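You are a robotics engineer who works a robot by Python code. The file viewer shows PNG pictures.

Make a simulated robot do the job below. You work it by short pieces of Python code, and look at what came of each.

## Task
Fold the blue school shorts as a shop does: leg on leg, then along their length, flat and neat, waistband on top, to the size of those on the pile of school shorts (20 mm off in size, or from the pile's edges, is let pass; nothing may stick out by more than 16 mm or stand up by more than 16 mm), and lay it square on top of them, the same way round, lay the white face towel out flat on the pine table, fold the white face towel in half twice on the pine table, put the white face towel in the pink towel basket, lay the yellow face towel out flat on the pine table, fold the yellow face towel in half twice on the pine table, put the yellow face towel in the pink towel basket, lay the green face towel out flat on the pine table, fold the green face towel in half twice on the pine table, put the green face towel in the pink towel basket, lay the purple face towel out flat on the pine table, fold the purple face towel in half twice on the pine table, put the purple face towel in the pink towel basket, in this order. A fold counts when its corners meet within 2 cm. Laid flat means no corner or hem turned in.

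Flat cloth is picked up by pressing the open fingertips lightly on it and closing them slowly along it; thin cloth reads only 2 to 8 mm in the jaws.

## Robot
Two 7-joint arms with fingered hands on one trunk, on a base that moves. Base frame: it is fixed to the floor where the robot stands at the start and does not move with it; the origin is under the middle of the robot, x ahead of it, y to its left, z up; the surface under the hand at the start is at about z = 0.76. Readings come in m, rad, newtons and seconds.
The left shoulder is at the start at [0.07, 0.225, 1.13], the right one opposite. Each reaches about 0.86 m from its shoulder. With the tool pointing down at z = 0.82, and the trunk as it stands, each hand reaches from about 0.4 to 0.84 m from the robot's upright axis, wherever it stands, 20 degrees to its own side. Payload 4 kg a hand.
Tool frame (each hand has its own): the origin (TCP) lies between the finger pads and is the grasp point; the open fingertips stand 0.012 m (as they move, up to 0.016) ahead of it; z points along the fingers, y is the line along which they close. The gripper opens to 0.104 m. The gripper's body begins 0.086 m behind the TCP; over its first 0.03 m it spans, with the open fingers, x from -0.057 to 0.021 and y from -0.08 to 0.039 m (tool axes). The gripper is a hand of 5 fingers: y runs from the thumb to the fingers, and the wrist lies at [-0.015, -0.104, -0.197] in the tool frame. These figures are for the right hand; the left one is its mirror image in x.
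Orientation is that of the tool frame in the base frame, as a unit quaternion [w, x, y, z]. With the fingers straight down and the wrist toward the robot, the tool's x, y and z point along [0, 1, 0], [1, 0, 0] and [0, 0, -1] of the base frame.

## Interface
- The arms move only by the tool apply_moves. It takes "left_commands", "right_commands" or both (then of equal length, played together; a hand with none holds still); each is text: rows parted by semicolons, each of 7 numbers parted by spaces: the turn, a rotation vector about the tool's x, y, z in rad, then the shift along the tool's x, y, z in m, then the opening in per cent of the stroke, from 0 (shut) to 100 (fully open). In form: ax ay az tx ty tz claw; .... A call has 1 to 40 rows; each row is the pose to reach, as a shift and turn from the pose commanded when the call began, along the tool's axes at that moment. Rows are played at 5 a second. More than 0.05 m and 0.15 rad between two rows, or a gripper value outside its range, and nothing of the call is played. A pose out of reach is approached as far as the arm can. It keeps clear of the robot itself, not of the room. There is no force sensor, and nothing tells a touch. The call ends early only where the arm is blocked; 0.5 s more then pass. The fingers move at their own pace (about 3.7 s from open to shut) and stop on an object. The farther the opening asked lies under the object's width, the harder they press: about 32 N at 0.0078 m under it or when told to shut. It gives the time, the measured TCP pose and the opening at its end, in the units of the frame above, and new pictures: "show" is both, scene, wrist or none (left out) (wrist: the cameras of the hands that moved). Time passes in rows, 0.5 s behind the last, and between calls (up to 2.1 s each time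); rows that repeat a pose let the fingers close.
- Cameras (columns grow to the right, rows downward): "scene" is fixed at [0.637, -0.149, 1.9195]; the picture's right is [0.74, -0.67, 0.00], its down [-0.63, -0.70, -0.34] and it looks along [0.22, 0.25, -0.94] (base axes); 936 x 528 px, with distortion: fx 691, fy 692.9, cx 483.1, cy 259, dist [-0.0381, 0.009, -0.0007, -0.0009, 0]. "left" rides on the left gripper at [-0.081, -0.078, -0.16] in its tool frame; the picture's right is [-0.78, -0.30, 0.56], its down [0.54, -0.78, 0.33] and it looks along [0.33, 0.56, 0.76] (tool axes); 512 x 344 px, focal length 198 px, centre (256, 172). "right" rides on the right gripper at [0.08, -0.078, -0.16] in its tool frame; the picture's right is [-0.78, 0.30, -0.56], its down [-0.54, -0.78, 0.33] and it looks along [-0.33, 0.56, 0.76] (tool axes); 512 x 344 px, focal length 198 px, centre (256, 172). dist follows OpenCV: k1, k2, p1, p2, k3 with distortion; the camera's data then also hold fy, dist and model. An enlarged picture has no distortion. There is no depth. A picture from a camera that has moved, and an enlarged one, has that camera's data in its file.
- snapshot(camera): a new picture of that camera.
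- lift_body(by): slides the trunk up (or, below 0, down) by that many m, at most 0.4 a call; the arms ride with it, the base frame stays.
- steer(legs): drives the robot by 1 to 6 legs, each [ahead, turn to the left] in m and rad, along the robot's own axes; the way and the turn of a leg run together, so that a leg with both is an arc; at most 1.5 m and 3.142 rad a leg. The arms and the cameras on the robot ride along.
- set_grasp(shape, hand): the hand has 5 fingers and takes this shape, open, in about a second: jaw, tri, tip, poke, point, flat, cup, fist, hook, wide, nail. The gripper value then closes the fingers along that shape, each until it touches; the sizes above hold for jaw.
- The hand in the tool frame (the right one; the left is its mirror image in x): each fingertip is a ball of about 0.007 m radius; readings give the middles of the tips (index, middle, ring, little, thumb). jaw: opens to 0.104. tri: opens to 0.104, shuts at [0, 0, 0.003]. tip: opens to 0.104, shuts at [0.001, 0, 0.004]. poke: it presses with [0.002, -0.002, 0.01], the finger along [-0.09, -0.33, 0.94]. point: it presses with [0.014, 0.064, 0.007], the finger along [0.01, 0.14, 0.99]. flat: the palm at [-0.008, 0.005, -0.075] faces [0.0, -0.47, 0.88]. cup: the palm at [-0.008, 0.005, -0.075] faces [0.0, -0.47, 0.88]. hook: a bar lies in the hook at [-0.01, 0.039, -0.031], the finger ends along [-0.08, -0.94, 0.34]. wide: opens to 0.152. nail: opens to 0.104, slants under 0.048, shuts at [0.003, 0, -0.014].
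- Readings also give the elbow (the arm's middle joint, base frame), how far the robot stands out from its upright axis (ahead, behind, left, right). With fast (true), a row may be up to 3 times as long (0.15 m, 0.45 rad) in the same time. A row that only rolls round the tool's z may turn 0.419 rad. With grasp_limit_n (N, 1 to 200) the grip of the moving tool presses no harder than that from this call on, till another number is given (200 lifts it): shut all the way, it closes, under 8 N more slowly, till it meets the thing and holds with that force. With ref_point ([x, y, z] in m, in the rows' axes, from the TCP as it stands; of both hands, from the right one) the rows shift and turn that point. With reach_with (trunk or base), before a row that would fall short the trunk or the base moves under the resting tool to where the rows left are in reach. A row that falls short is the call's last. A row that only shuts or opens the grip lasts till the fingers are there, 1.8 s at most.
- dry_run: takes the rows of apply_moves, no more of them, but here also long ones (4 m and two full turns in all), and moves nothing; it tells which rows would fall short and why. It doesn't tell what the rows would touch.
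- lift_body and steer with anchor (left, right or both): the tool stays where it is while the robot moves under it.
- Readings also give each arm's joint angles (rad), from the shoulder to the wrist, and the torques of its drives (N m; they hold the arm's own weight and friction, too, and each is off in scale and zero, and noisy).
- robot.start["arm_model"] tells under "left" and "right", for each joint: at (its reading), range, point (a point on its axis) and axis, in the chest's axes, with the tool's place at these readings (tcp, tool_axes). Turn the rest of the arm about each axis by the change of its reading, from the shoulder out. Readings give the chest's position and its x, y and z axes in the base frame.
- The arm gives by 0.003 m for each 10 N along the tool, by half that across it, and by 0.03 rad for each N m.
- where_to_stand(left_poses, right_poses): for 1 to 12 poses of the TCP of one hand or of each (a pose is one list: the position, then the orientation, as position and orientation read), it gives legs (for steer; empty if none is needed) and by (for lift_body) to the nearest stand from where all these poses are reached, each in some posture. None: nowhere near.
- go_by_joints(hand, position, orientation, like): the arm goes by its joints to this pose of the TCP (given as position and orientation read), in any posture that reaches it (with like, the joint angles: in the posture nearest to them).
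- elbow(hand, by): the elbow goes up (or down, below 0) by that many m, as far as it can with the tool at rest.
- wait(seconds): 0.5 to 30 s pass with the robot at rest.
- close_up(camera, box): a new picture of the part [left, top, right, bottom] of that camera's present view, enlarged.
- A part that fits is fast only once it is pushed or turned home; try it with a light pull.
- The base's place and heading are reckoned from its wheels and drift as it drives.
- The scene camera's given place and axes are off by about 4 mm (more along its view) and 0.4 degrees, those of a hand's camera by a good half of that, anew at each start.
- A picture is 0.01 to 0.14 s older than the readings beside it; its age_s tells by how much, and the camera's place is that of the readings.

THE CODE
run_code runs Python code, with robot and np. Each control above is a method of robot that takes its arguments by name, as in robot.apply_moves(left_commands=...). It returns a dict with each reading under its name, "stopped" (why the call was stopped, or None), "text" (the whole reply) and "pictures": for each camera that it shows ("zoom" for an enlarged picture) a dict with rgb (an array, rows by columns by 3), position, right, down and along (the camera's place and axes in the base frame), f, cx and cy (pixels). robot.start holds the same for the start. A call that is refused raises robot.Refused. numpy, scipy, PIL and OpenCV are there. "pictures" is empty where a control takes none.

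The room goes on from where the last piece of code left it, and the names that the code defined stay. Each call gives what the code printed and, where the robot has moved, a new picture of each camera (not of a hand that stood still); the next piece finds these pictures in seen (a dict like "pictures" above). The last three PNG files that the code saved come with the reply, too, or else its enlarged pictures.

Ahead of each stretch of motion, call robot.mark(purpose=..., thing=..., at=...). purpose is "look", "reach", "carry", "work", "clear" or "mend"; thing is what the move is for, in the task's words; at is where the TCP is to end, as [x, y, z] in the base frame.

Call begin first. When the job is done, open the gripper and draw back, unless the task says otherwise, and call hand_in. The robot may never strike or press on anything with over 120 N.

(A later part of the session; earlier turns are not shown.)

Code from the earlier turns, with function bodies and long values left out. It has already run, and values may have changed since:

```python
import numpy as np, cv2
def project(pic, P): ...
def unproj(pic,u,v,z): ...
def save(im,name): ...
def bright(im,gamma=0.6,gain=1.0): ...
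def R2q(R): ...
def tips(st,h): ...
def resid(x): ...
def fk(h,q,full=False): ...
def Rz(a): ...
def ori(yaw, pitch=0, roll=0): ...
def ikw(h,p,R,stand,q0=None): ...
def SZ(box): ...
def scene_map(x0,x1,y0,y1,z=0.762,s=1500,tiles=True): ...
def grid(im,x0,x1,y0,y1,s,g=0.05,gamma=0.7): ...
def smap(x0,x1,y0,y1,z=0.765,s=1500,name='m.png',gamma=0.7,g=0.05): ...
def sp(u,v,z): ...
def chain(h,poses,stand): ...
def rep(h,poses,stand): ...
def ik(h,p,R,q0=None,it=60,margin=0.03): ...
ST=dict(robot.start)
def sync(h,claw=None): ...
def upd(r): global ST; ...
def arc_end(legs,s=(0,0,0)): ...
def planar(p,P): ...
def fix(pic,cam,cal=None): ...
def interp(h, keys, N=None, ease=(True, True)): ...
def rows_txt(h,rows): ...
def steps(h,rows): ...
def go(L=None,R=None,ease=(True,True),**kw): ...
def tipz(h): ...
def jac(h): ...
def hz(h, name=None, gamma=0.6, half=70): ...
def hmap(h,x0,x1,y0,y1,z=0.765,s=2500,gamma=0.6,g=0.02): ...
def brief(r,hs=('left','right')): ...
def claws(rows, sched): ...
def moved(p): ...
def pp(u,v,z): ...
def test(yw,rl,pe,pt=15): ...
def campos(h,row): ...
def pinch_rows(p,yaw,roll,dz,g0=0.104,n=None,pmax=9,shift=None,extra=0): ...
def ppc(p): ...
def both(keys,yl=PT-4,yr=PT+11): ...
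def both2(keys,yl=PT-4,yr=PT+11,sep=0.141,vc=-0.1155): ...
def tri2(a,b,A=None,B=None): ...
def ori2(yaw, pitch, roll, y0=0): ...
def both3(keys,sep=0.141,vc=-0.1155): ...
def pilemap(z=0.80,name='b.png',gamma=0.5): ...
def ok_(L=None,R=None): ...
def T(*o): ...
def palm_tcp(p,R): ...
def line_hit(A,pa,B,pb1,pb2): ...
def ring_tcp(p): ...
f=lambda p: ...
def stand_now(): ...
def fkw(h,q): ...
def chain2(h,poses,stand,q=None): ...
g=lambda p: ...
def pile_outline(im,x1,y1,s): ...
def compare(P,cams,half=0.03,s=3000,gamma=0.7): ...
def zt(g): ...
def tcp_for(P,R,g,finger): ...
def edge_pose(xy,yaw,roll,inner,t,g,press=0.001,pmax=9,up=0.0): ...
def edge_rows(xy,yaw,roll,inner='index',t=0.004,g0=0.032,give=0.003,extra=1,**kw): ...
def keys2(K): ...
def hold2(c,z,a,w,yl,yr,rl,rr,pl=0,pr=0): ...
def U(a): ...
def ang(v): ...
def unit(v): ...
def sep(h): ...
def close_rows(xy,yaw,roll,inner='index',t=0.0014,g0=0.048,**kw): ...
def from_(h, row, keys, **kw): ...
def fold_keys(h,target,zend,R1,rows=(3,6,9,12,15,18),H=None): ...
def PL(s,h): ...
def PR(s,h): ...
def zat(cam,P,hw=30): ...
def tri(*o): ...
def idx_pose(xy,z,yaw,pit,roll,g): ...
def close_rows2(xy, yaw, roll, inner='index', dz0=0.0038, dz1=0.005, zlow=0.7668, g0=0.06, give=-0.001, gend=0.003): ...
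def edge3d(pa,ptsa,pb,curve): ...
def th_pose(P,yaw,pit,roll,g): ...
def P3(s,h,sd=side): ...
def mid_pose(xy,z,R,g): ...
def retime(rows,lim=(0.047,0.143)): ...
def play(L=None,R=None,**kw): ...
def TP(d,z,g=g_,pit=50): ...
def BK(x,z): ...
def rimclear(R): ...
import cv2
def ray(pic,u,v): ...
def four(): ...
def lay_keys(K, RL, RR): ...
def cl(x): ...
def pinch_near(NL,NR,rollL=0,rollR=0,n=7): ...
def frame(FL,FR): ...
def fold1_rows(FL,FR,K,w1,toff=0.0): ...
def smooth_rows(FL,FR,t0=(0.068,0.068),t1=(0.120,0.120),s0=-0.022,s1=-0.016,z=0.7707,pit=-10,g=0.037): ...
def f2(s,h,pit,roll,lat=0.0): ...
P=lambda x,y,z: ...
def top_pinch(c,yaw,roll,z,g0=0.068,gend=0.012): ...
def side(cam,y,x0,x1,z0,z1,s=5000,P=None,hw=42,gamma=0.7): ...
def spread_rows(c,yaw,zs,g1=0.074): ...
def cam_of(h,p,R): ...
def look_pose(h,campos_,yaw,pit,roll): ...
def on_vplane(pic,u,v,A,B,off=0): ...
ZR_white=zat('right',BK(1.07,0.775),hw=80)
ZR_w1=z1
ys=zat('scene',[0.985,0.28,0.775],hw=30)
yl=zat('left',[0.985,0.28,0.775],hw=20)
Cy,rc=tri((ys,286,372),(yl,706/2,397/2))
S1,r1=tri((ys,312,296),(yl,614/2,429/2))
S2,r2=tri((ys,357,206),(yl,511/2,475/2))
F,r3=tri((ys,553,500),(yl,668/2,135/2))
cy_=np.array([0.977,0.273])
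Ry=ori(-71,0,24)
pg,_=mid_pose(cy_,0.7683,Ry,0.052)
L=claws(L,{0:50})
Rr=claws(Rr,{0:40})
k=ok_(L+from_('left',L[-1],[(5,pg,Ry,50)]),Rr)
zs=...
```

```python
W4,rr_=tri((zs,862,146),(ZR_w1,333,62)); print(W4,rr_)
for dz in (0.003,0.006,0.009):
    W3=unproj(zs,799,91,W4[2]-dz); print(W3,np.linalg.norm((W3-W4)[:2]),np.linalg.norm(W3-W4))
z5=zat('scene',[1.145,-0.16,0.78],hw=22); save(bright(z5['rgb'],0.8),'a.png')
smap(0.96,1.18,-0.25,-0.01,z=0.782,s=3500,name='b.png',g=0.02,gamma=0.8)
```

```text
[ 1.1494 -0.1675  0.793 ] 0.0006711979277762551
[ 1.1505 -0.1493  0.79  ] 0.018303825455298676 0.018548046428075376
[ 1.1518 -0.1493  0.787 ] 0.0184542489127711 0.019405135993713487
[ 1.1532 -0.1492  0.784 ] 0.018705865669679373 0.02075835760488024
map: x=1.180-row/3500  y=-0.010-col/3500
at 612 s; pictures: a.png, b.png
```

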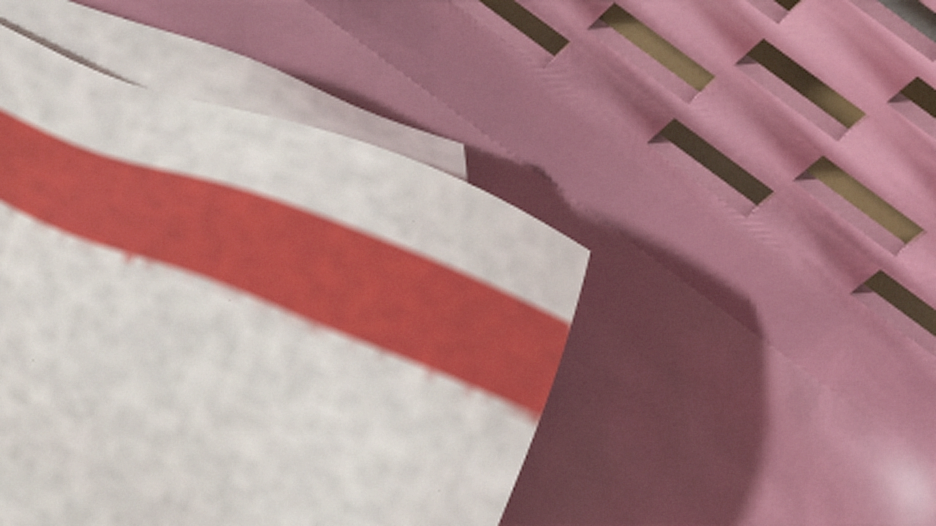

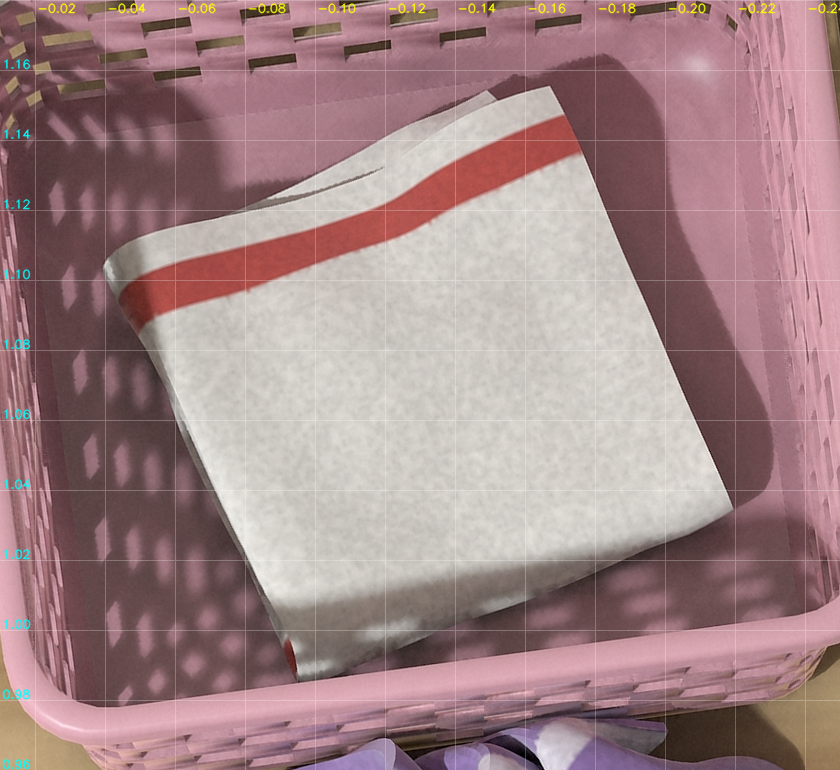

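```python
im=cv2.resize(bright(ZR_white['rgb'],0.7),None,fx=2,fy=2,interpolation=cv2.INTER_CUBIC)
for (u,v),col in (((465,145),(0,255,0)),((300,75),(255,255,0)),((130,18),(0,255,255)),((590,252),(255,0,255))):
    for zz in np.arange(0.77,0.801,0.005):
        P=unproj(z5,u,v,zz); uv=project(ZR_white,np.array([P]))[0]
        cv2.circle(im,(int(uv[0]*2),int(uv[1]*2)),2,col,-1)
        if abs(zz-0.77)<1e-6: cv2.putText(im,'.77',(int(uv[0]*2)+3,int(uv[1]*2)+8),0,0.4,col,1)
save(cv2.resize(im[60:300,500:900],None,fx=2.5,fy=2.5,interpolation=cv2.INTER_CUBIC),'a.png')
z6=zat('left',[1.12,-0.13,0.785],hw=28); z7=zat('right',[1.10,-0.15,0.785],hw=28)
save(np.hstack([bright(z6['rgb'],0.5),bright(z7['rgb'],0.6)]),'b.png')
```

```text
at 612 s; pictures: a.png, b.png
```

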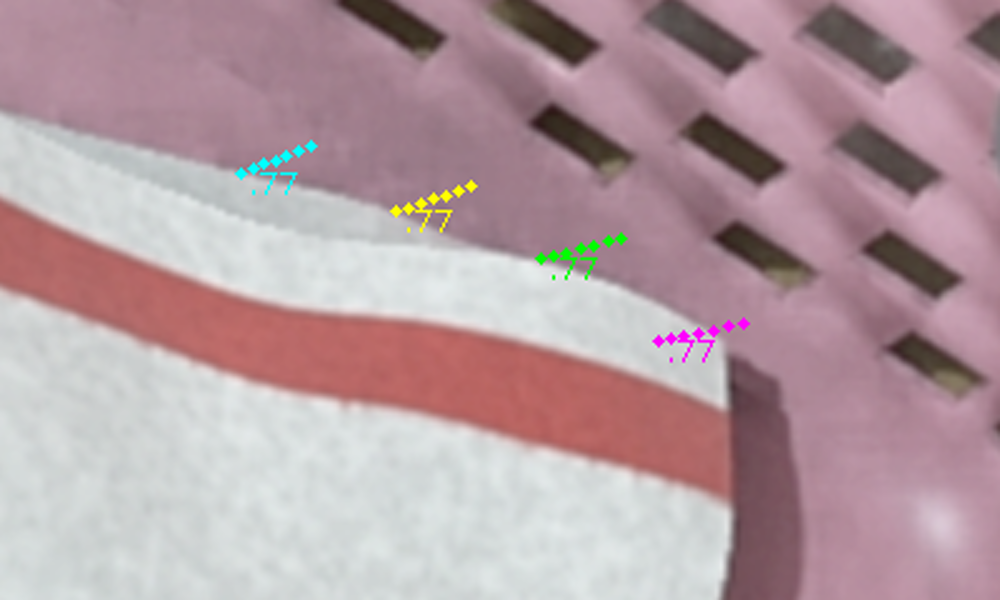

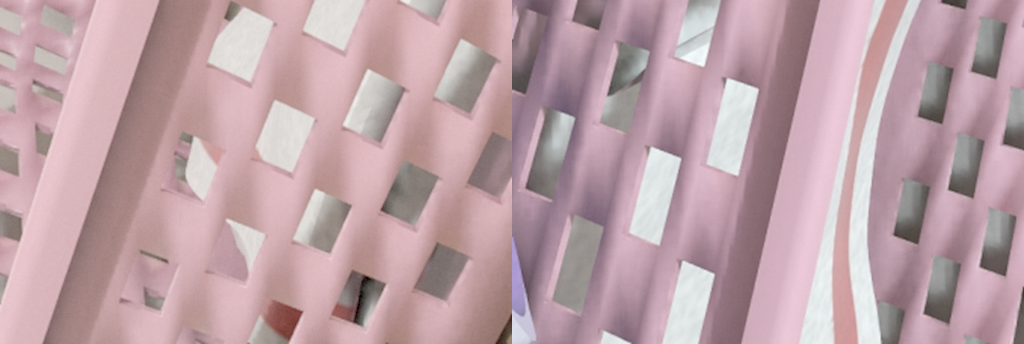

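```python
def top_pinch(c,yaw,roll,z,g0=0.068,gend=0.012):
    R=ori(yaw,0,roll); n=int(np.ceil((g0-gend)/0.0058))+3; out=[(*mid_pose(c,z,R,g0),g0/0.104*100)]
    for i in range(1,n+1):
        g=max(gend,g0-0.029*(0.2*i+0.05)); out.append((*mid_pose(c,z+np.interp(g,[0.012,0.028,0.042,0.055],[0.0105,0.006,0.002,0]),R,g),0))
    return out
C=top_pinch((1.076,-0.146),17,0,0.780)
A=interp('right',[(7,(0.92,-0.07,0.96),ori(45,6,-15),66),(13,(1.06,-0.142,0.91),ori(18,3,0),66),(19,C[0][0]+[0,0,0.025],C[0][1],66),(22,C[0][0],C[0][1],66)]); A=claws(A,{0:66})
up=from_('right',C[-1],[(8,(1.066,-0.14,0.925),ori(5,0,0),0)])
Rr=A+C[1:]+up; k=ok_(None,Rr); print(k,rimclear(Rr[10:]).min())
if k=='ok':
    robot.mark(purpose='mend',thing='white face towel',at=list(C[0][0]))
    r=play(None,A+C[1:],grasp_limit_n=25); print(sep('right')); tipz('right')
    save(hz('right',half=110),'a.png')
```

```text
ok 0.032
t 619.9 stopped: None chest z 1.1293 
   right [ 1.076  -0.1458  0.7946] err [0.  0.2 0. ] rot 0.004 gap 0.0108 q [ 1.25  0.58 -1.31  0.67  1.39 -0.77 -0.09]
0.028117965787019517
   right tips [[1.0861, -0.1421, 0.7908], [1.075, -0.1558, 0.8429], [1.0765, -0.1716, 0.8503], [1.0592, -0.1504, 0.7918]]
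at 620 s; pictures: scene, right, a.png
```

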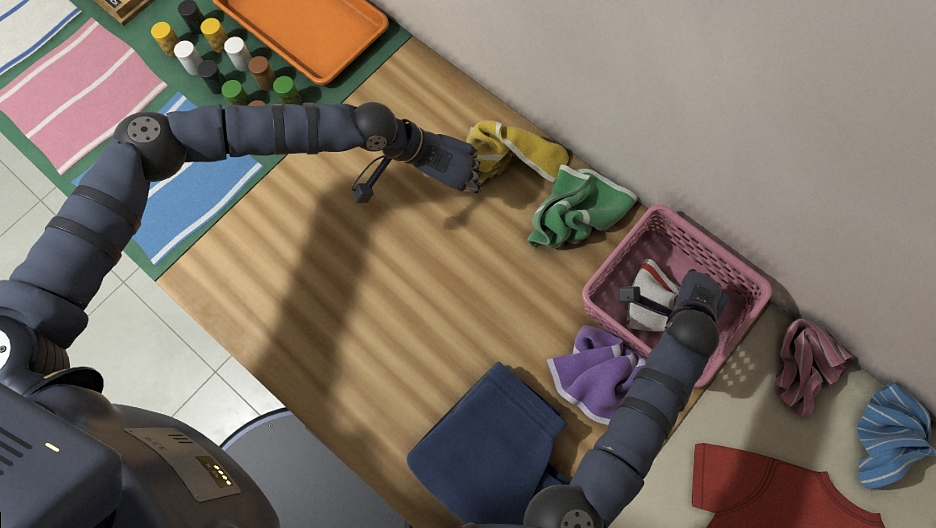

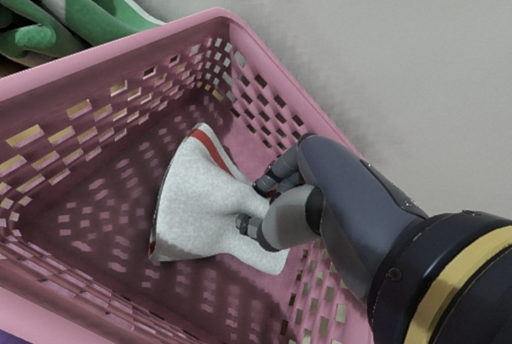

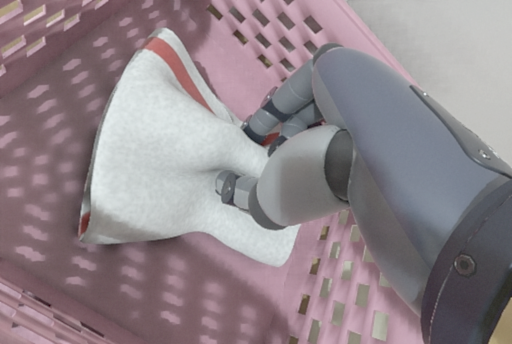

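```python
Rr=interp('right',[(5,(1.066,-0.14,0.88),ori(17,0,0),0),(10,(1.045,-0.135,0.945),ori(52,4,-4),0)])
k=ok_(None,Rr); print(k)
if k=='ok':
    r=play(None,Rr); print(sep('right'))
    P=np.array(ST['right_position'])
    zl=zat('left',P+[0,0,-0.02],hw=75); zs=zat('scene',P,hw=80)
    save(np.hstack([bright(zl['rgb'],0.6),hz('right',half=100)]),'a.png'); save(zs['rgb'],'b.png')
    print(project(fix(robot.snapshot(camera='left')['pictures']['left'],'left'),np.array([P])))
```

```text
ok
t 622.9 stopped: None chest z 1.1285 
   right [ 1.0449 -0.1351  0.9447] err [-0.1 -0.1 -0.3] rot 0.006 gap 0.0047 q [ 1.43  0.72 -1.19  0.83  1.72 -1.12 -0.77]
0.023266499521844706
[[132.1714 -34.7768]]
at 623 s; pictures: scene, right, a.png, b.png
```

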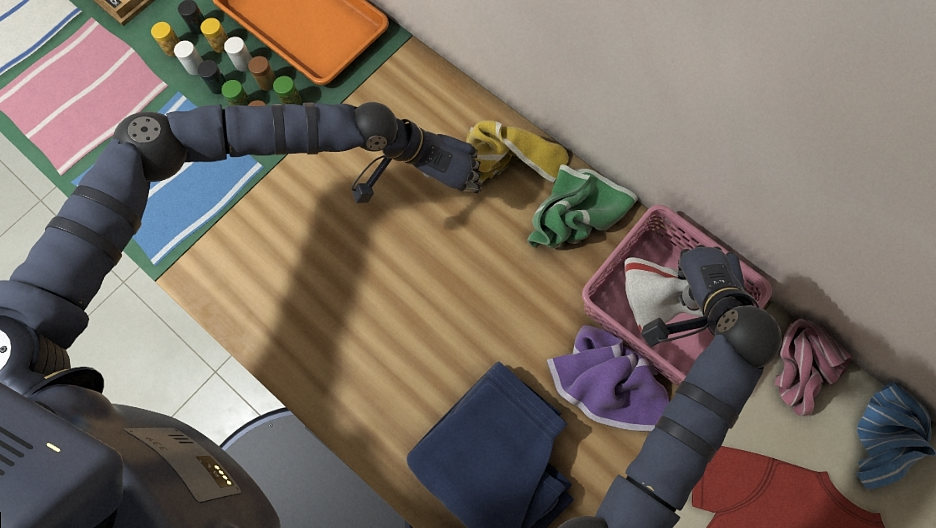

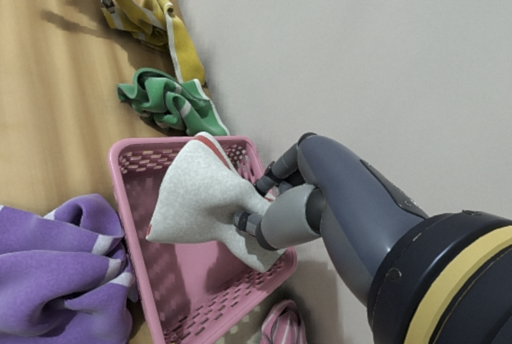

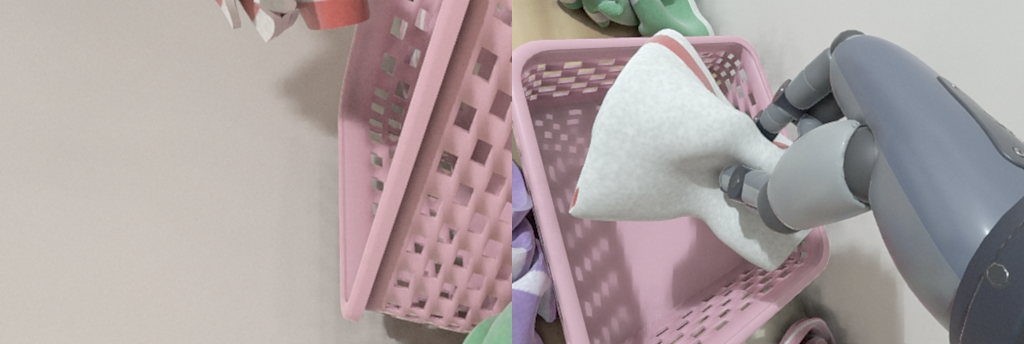

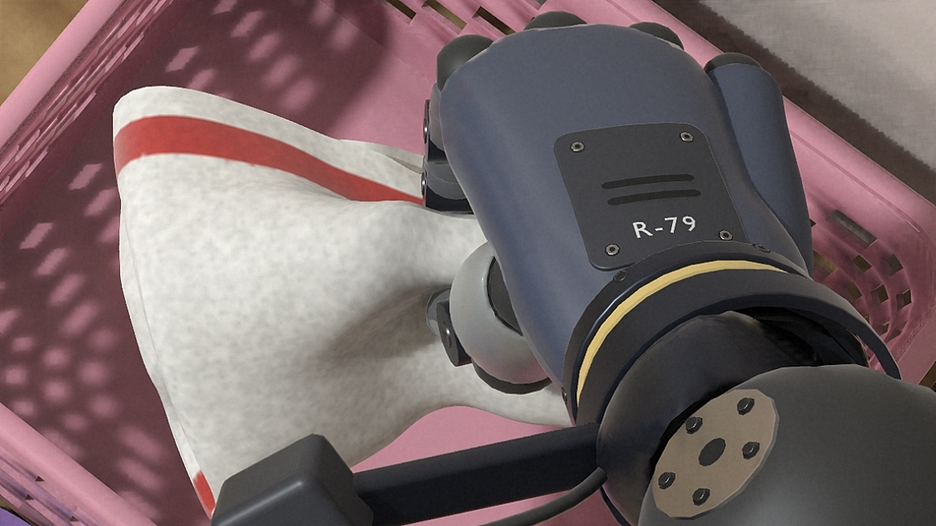

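```python
robot.mark(purpose='look',thing='white face towel',at=[0.95,0.272,0.835])
L=interp('left',[(5,(0.95,0.272,0.835),ori(-71,22,24),None)])
r=play(L,None)
zl=zat('left',P+[0,0,-0.015],hw=48); save(cv2.resize(bright(zl['rgb'],0.6),None,fx=2,fy=2,interpolation=cv2.INTER_CUBIC),'a.png'); print(zl['position'])
```

```text
t 624.7 stopped: None chest z 1.1285 
   left [0.9501 0.2725 0.835 ] err [0.1 0.5 0. ] rot 0.003 gap 0.0505 q [ 1.16  0.52 -1.31  1.08  2.17 -0.7  -1.61]
[0.7929 0.3573 0.9116]
at 625 s; pictures: scene, left, a.png
```

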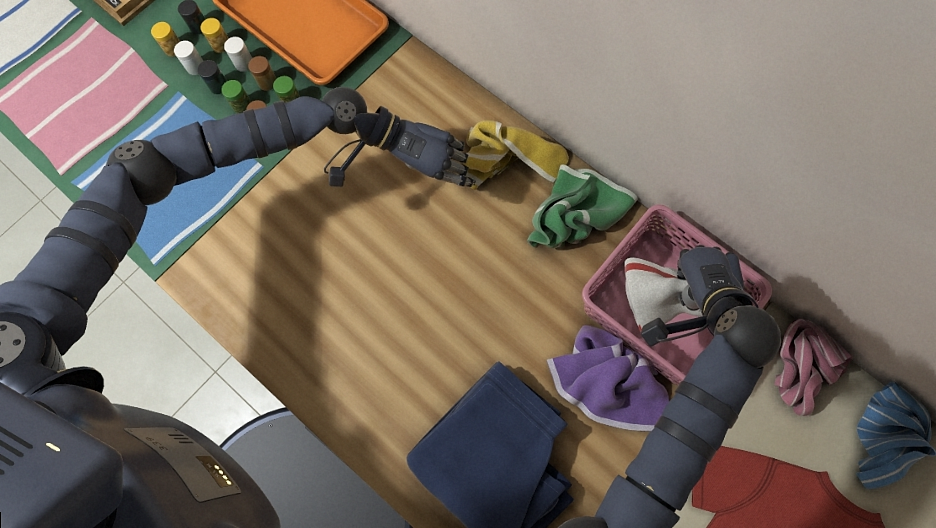

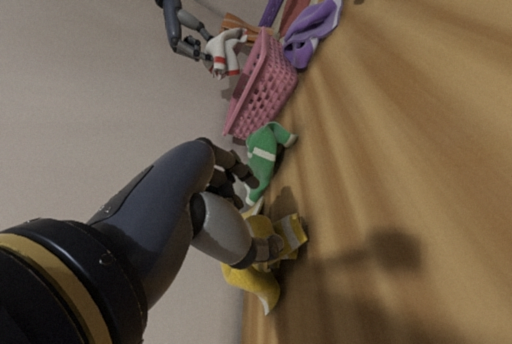

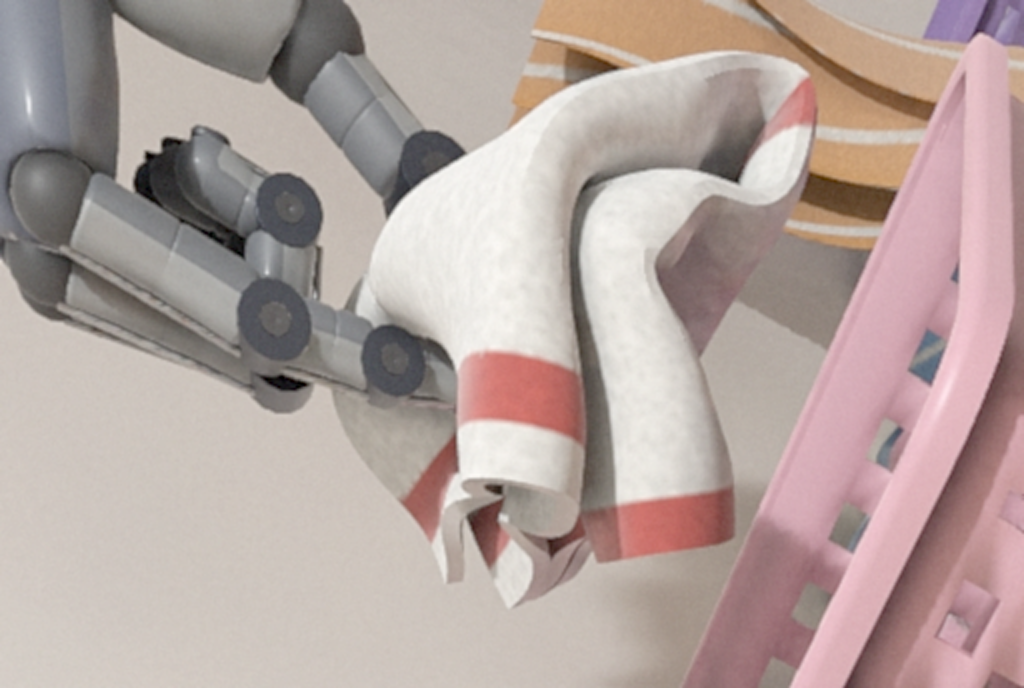

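```python
Q=unproj(zl,540/2,560/2,0.915) if False else None
b=fix(robot.snapshot(camera='left')['pictures']['left'],'left'); d=ray(zl,540/2,550/2); Q=zl['position']+0.56*d; print(Q)
z8=zat('left',Q,hw=16); save(cv2.resize(bright(z8['rgb'],0.7),None,fx=2,fy=2,interpolation=cv2.INTER_CUBIC),'a.png')
save(side('left',-0.12,0.95,1.14,0.86,1.0,s=5000,P=P+[0,0,-0.015],hw=55),'b.png')
```

```text
[ 1.0803 -0.1234  0.911 ]
at 625 s; pictures: a.png, b.png
```

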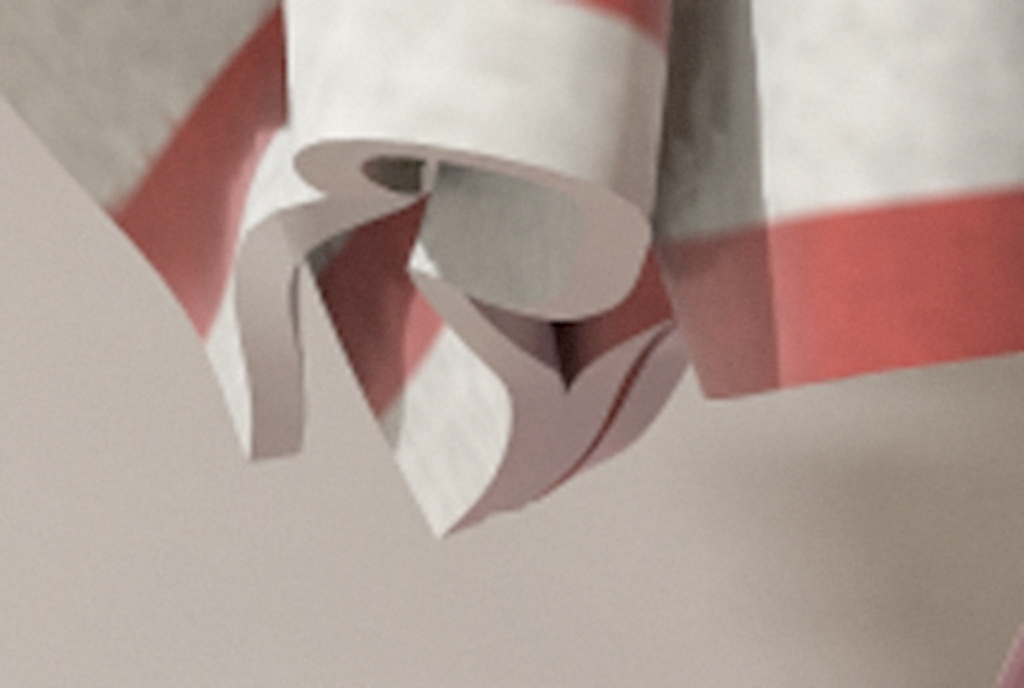

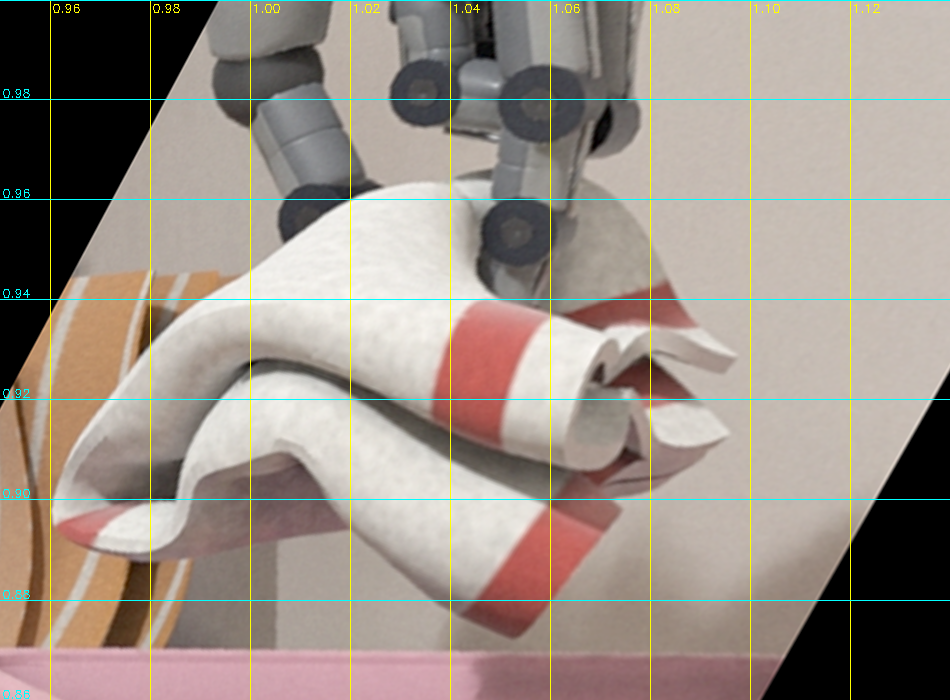

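```python
def BKo(x,z,o): p=BK(x,z); return (p[0],p[1]+o,p[2])
A=interp('right',[(6,BKo(1.075,0.885,-0.019),ori(8,6,0),0),(10,BKo(1.079,0.84,-0.019),ori(-1,7,0),0),(14,BKo(1.071,0.812,-0.018),ori(-1,4,0),0),(17,BKo(1.065,0.796,-0.017),ori(-1,0,0),0)])
S=spread_rows(BKo(1.065,0,-0.017)[:2],-1,[0.791,0.788,0.785,0.783])
up=from_('right',S[-1],[(4,S[-1][0]+[0,0,0.04],None,None),(9,(1.0,-0.13,0.94),ori(15,8,-3),None),(16,(0.86,-0.05,0.96),ori(50,8,-15),None),(22,(0.75,0.03,0.96),ori(85,3,-35),None)])
up=claws(up,{5:40})
k=ok_(None,A+S+up); print(k, rimclear(A+S+up[:7]).min())
if k=='ok':
    robot.mark(purpose='carry',thing='white face towel',at=list(A[-1][0]))
    r=play(None,A+S+up[:9])
    ZR_white=zat('right',BK(1.07,0.775),hw=75); save(bright(ZR_white['rgb'],0.8),'a.png')
    REST=up[9:]
```

```text
ok 0.02
t 633.1 stopped: None chest z 1.1292 
   right [ 1.0155 -0.1344  0.9265] err [-1.2  0.2 -0.4] rot 0.004 gap 0.0370 q [ 1.44  0.92 -1.42  1.41  1.08 -0.95  0.56]
t 633.8 stopped: None chest z 1.1292 
   right [ 0.9993 -0.1308  0.9401] err [-0.7 -0.8  0.1] rot 0.007 gap 0.0407 q [ 1.44  0.97 -1.4   1.51  1.08 -0.94  0.53]
at 634 s; pictures: scene, right, a.png
```

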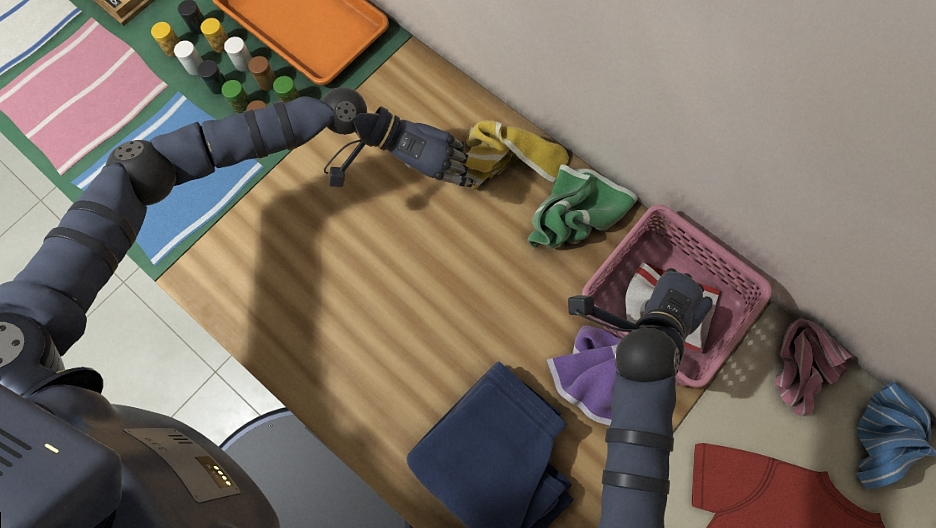

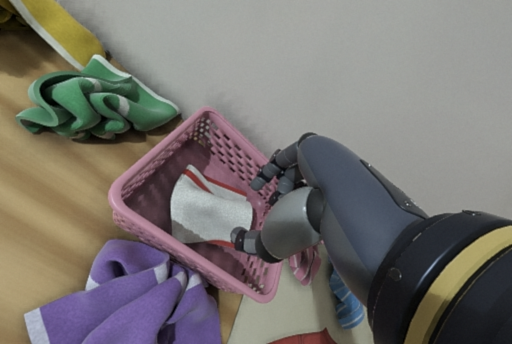

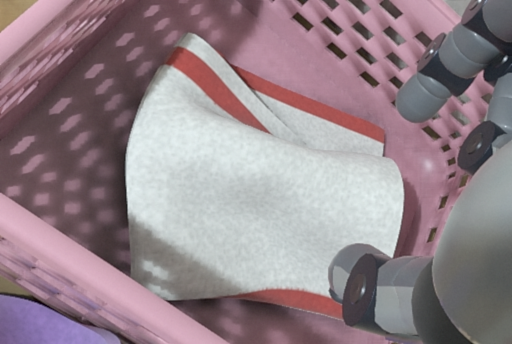

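```python
z1=zat('right',[1.10,-0.15,0.785],hw=42); save(cv2.resize(bright(z1['rgb'],0.7),None,fx=2,fy=2,interpolation=cv2.INTER_CUBIC),'a.png')
zs=zat('scene',BK(1.07,0.78),hw=70); save(bright(zs['rgb'],0.9),'b.png')
z6=zat('left',[1.08,-0.12,0.795],hw=34); save(cv2.resize(bright(z6['rgb'],0.5),None,fx=2,fy=2,interpolation=cv2.INTER_CUBIC),'c.png')
```

```text
at 634 s; pictures: a.png, b.png, c.png
```

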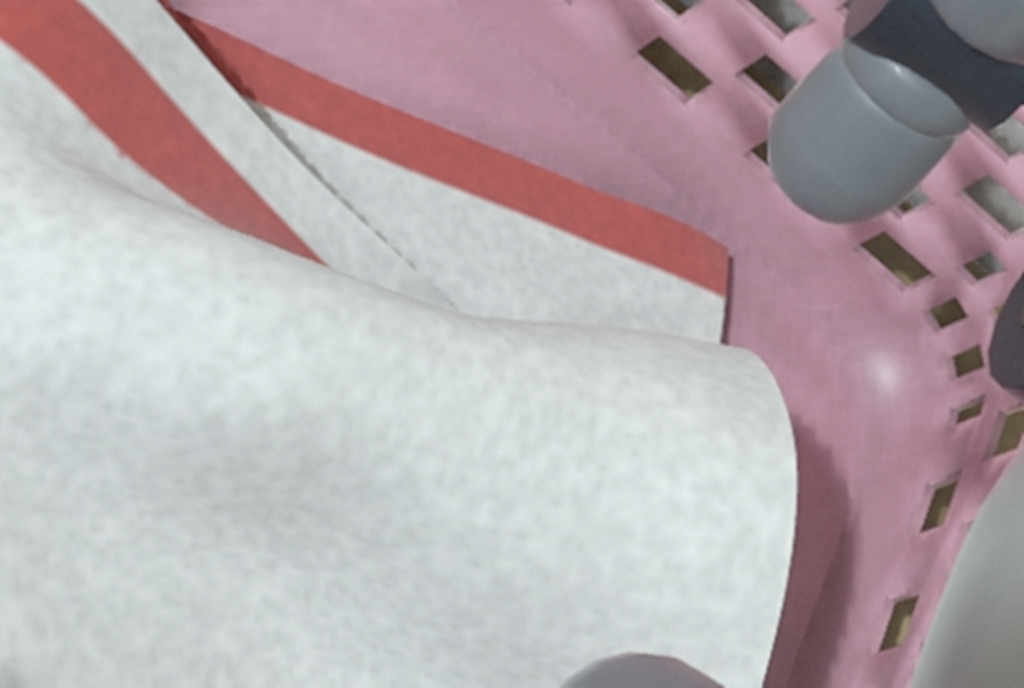

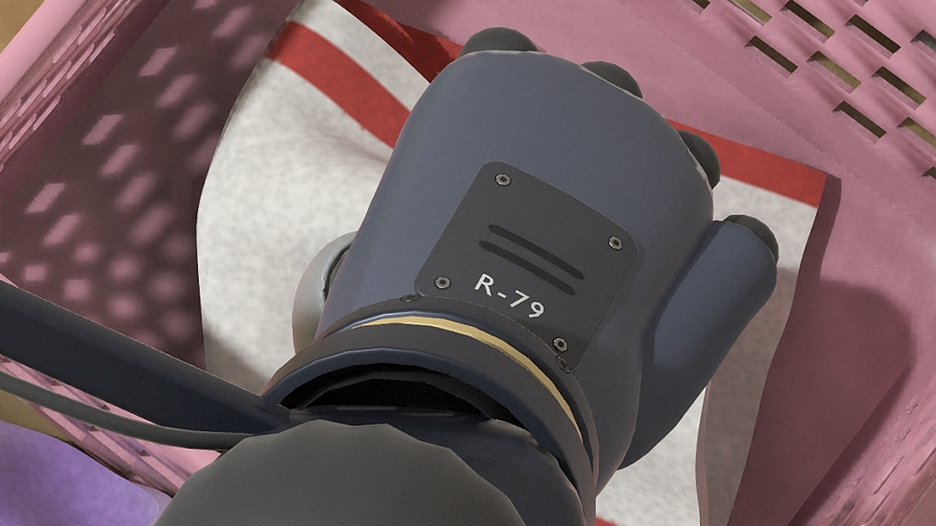

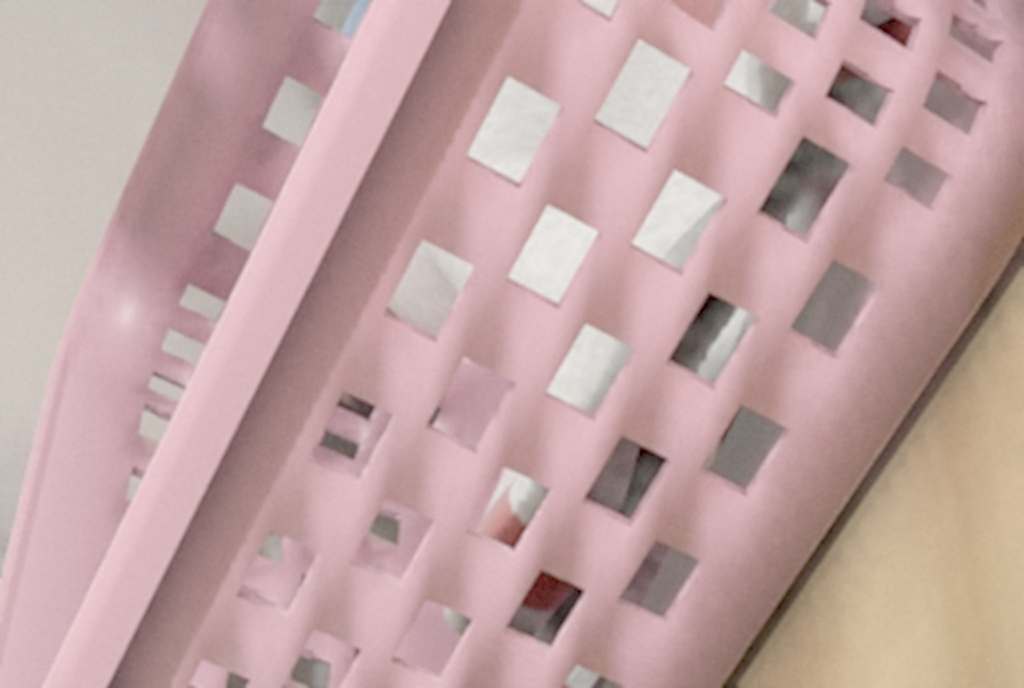

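```python
ZA=zat('right',[1.075,-0.17,0.79],hw=42)
robot.mark(purpose='mend',thing='white face towel',at=[1.085,-0.175,0.795])
Rr=interp('right',[(6,(1.05,-0.27,0.93),ori(20,4,3),45)]); k=ok_(None,Rr); print(k)
r=play(None,Rr)
ZB=zat('right',[1.075,-0.17,0.79],hw=48); zs=zat('scene',BK(1.07,0.78),hw=70)
save(np.hstack([bright(ZA['rgb'],0.7),bright(ZB['rgb'],0.7)]),'a.png'); save(bright(zs['rgb'],0.9),'b.png')
```

```text
ok
t 635.5 stopped: None chest z 1.1284 
   right [ 1.0497 -0.2695  0.9294] err [-0.3  0.5 -0.6] rot 0.006 gap 0.0464 q [ 1.43  0.9  -1.28  0.8   1.67 -0.97 -0.36]
at 635 s; pictures: scene, right, a.png, b.png
```

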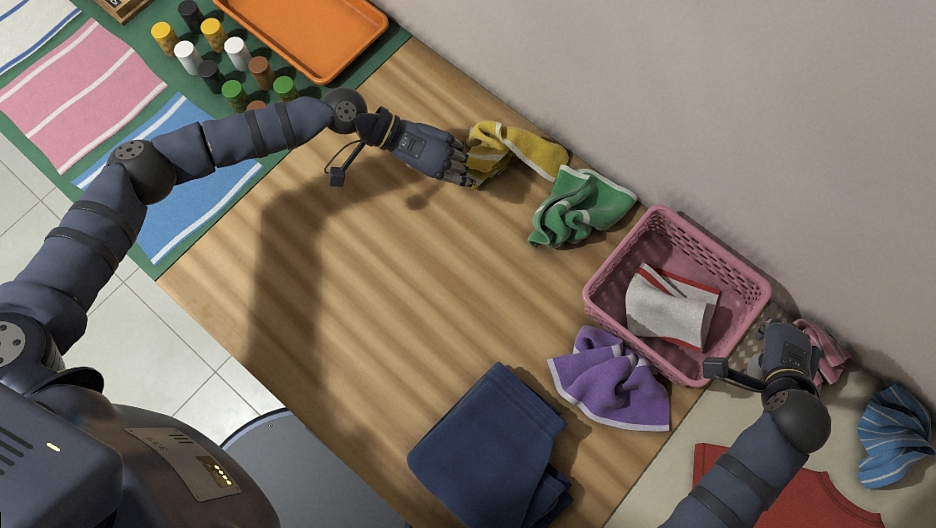

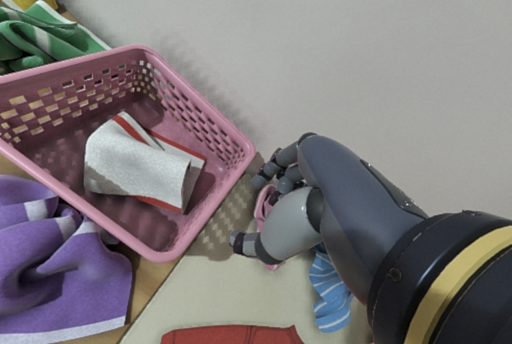

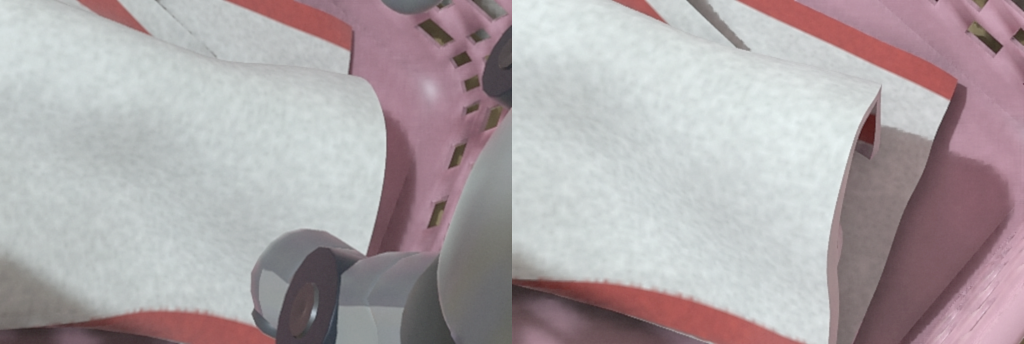

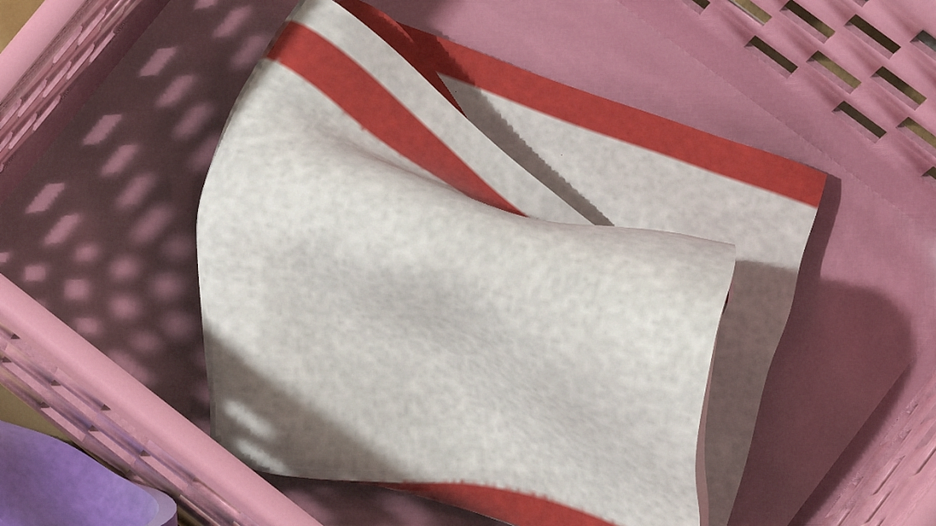

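```python
K1,r1=tri((zs,735,244),(ZB,882-512,85)); print(K1,r1)
K2,r2=tri((zs,826,174),(ZB,958-512,83)); print('base corner',K2,r2)
print([unproj(ZB,873-512,158,z_).round(4) for z_ in (0.773,0.778)])
def edge3(pa,ptsa,pb,curve,z0=0.758,z1=0.86):
    out=[]; cv=np.array(curve,float); cv=np.concatenate([np.linspace(cv[i],cv[i+1],30) for i in range(len(cv)-1)])
    for (u_,v_) in ptsa:
        Ps=np.array([unproj(pa,u_,v_,z) for z in np.arange(z0,z1,0.0005)]); q=project(pb,Ps)
        out.append(Ps[np.argmin(np.min(np.linalg.norm(q[:,None]-cv[None],axis=2),axis=1))])
    return np.array(out).round(4)
print(edge3(ZB,[(882-512,85),(862-512,117),(848-512,160),(833-512,220),(827-512,280),(830-512,335)],ZA,[(360,78),(378,95),(386,130),(383,180),(375,225),(368,255),(360,300)]))
```

```text
[ 1.1137 -0.1695  0.8051] 0.0006515402396679828
base corner [ 1.1671 -0.1736  0.7572] 0.00025194285690493834
[array([ 1.1115, -0.1803,  0.773 ]), array([ 1.1088, -0.1811,  0.778 ])]
[[ 1.1071 -0.1715  0.815 ]
 [ 1.0857 -0.1794  0.8315]
 [ 1.0748 -0.1864  0.83  ]
 [ 1.0638 -0.1957  0.8225]
 [ 1.0561 -0.2059  0.8115]
 [ 1.0533 -0.2167  0.794 ]]
at 635 s; pictures: none, as the robot has not moved
```

```python
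Rg=ori(27,0,0); c=(1.0847,-0.1704)
p0,_=mid_pose(c,0.805,Rg,0.05)
A=interp('right',[(5,p0+[-0.004,-0.012,0.085],Rg,48),(11,p0,Rg,48)]); A=claws(A,{0:48})
C=[(*mid_pose(c,0.805,Rg,max(0.003,0.05-0.029*(0.2*i+0.05))),0) for i in range(1,11)]
up=from_('right',C[-1],[(6,C[-1][0]+[-0.012,0.012,0.075],ori(24,3,0),0)])
k=ok_(None,A+C+up); print(k)
if k=='ok':
    r=play(None,A+C+up,grasp_limit_n=12); print(sep('right'))
    save(np.hstack([hz('right',half=110),hz('right',half=45)]),'a.png')
```

```text
ok
t 641.5 stopped: None chest z 1.1293 
   right [ 1.0727 -0.1583  0.8843] err [ 0.   0.1 -0.1] rot 0.004 gap 0.0057 q [ 1.39  0.71 -1.35  0.82  1.54 -0.87 -0.22]
0.02573305267549888
at 642 s; pictures: scene, right, a.png
```

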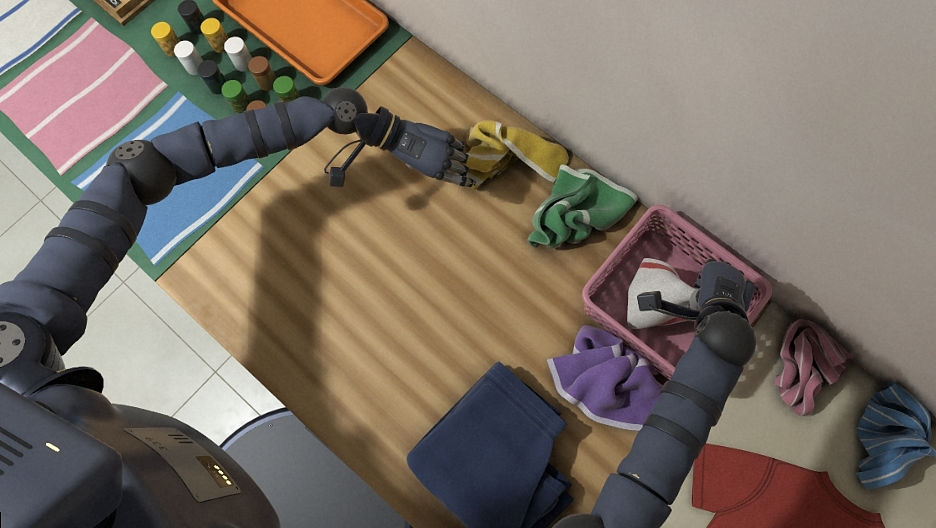

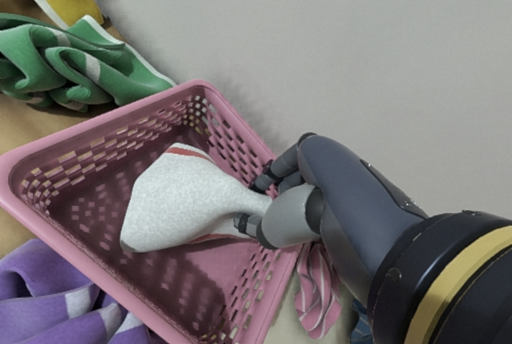

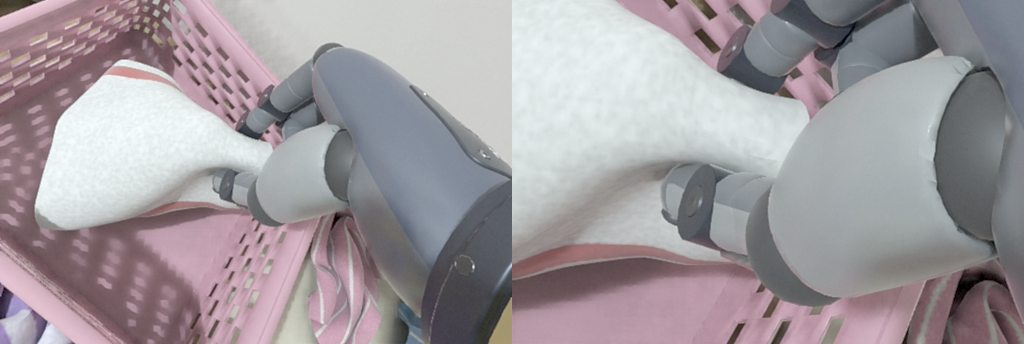

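```python
robot.mark(purpose='mend',thing='white face towel',at=[0.87,0.12,1.12])
Rr=interp('right',[(7,(1.04,-0.13,1.06),ori(22,15,0),0),(11,(0.99,-0.07,1.15),ori(30,18,0),0),(18,(0.87,0.12,1.14),ori(55,15,-5),0)])
L=interp('left',[(6,(0.87,0.36,0.88),ori(-72,15,28),40),(14,(0.73,0.42,0.93),ori(-75,15,35),40),(18,None,None,40)])
k=ok_(L,Rr); print(k)
if k=='ok':
    r=play(L,Rr); print(sep('right'))
    zl=zat('left',[0.86,0.13,0.98],hw=120); zs=zat('scene',[0.86,0.13,0.98],hw=120)
    save(cv2.resize(bright(zl['rgb'],0.6),None,fx=2,fy=2,interpolation=cv2.INTER_CUBIC),'a.png'); save(zs['rgb'],'b.png')
```

```text
ok
t 645.6 stopped: None chest z 1.1284 
   left [0.7293 0.4197 0.9302] err [-0.7 -0.3  0.2] rot 0.004 gap 0.0410 q [ 1.18  1.43 -1.33  2.01  2.21 -0.61 -1.62]
   right [0.8697 0.1201 1.14  ] err [-0.3  0.1  0. ] rot 0.002 gap 0.0049 q [ 1.77  0.68 -1.29  1.7   1.48 -1.09  0.26]
0.023260481508343717
at 647 s; pictures: scene, right, left, a.png, b.png
```

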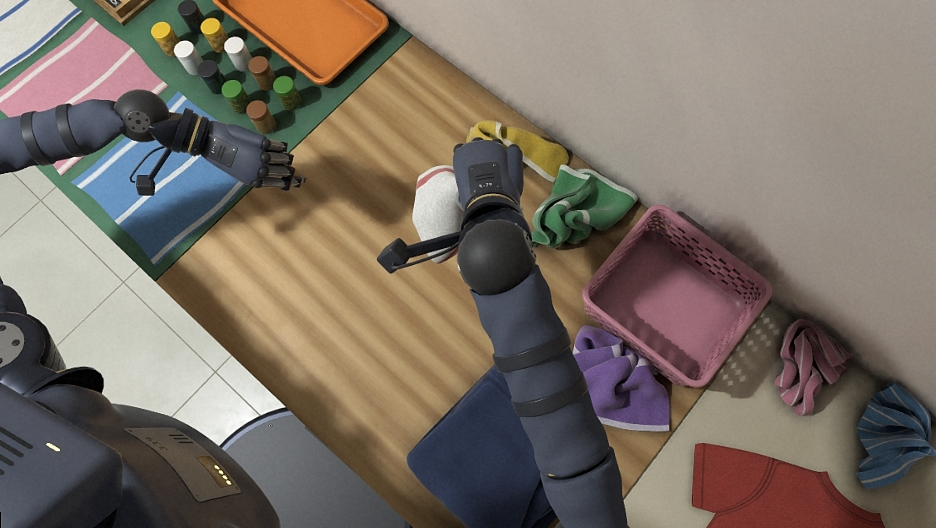

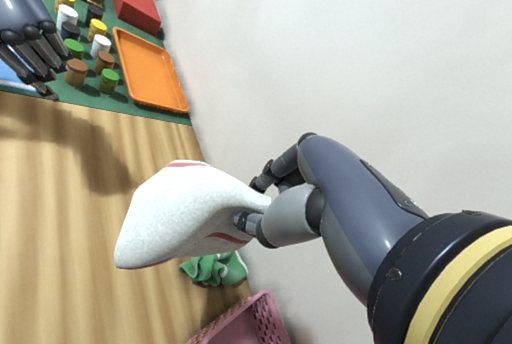

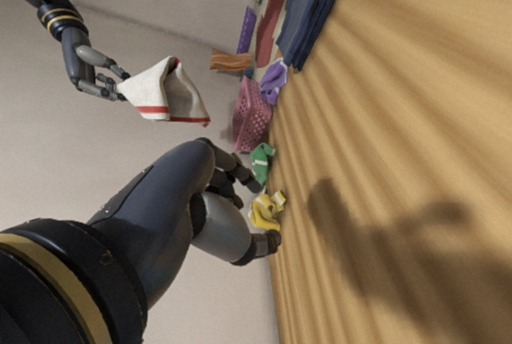

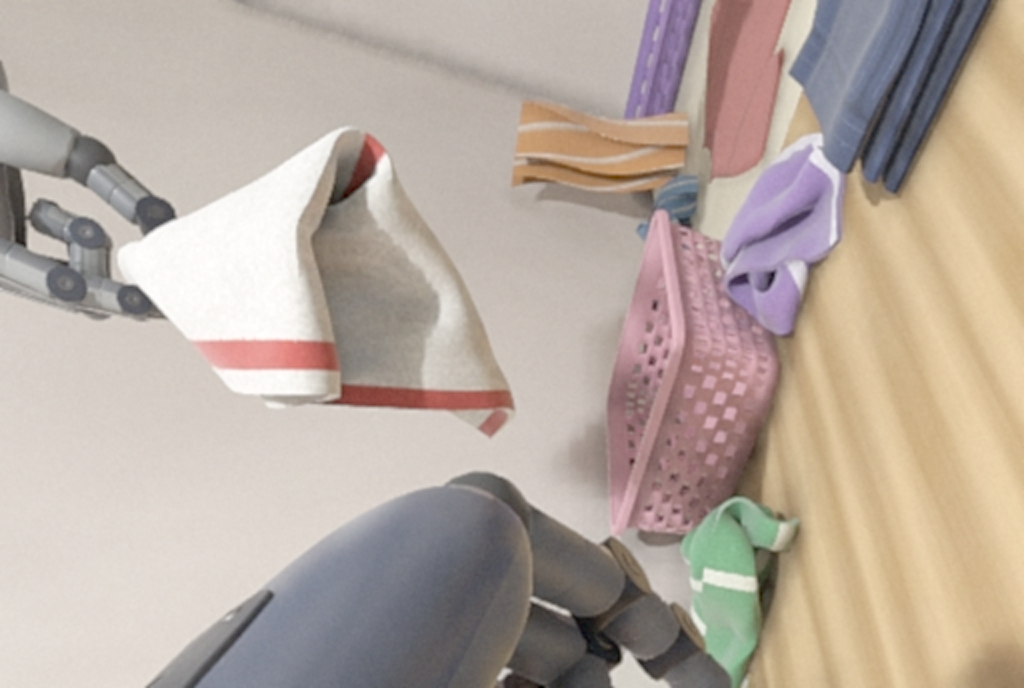

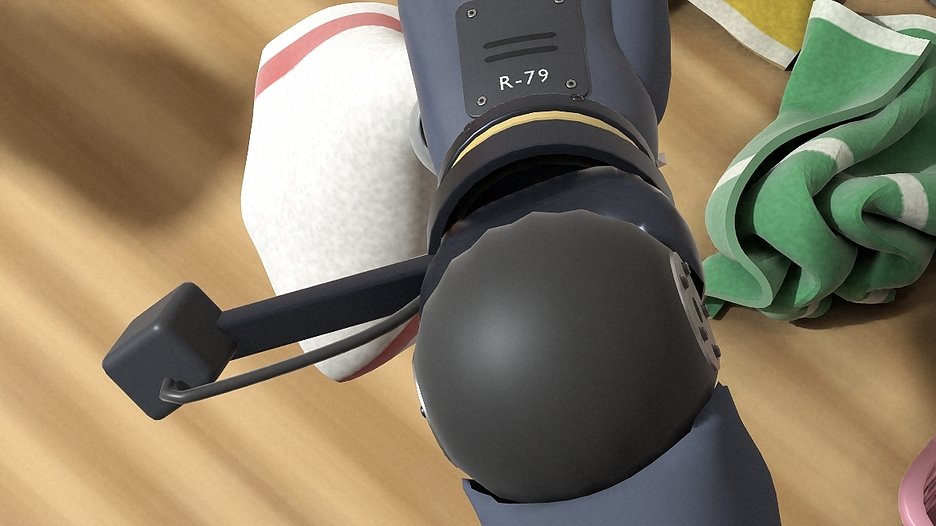

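```python
d=ray(zl,495/2,415/2); Q=zl['position']+0.46*d; print(Q)
z8=zat('left',Q,hw=24); save(cv2.resize(bright(z8['rgb'],0.6),None,fx=2,fy=2,interpolation=cv2.INTER_CUBIC),'a.png')
```

```text
[0.8797 0.1621 0.9853]
at 647 s; pictures: a.png
```

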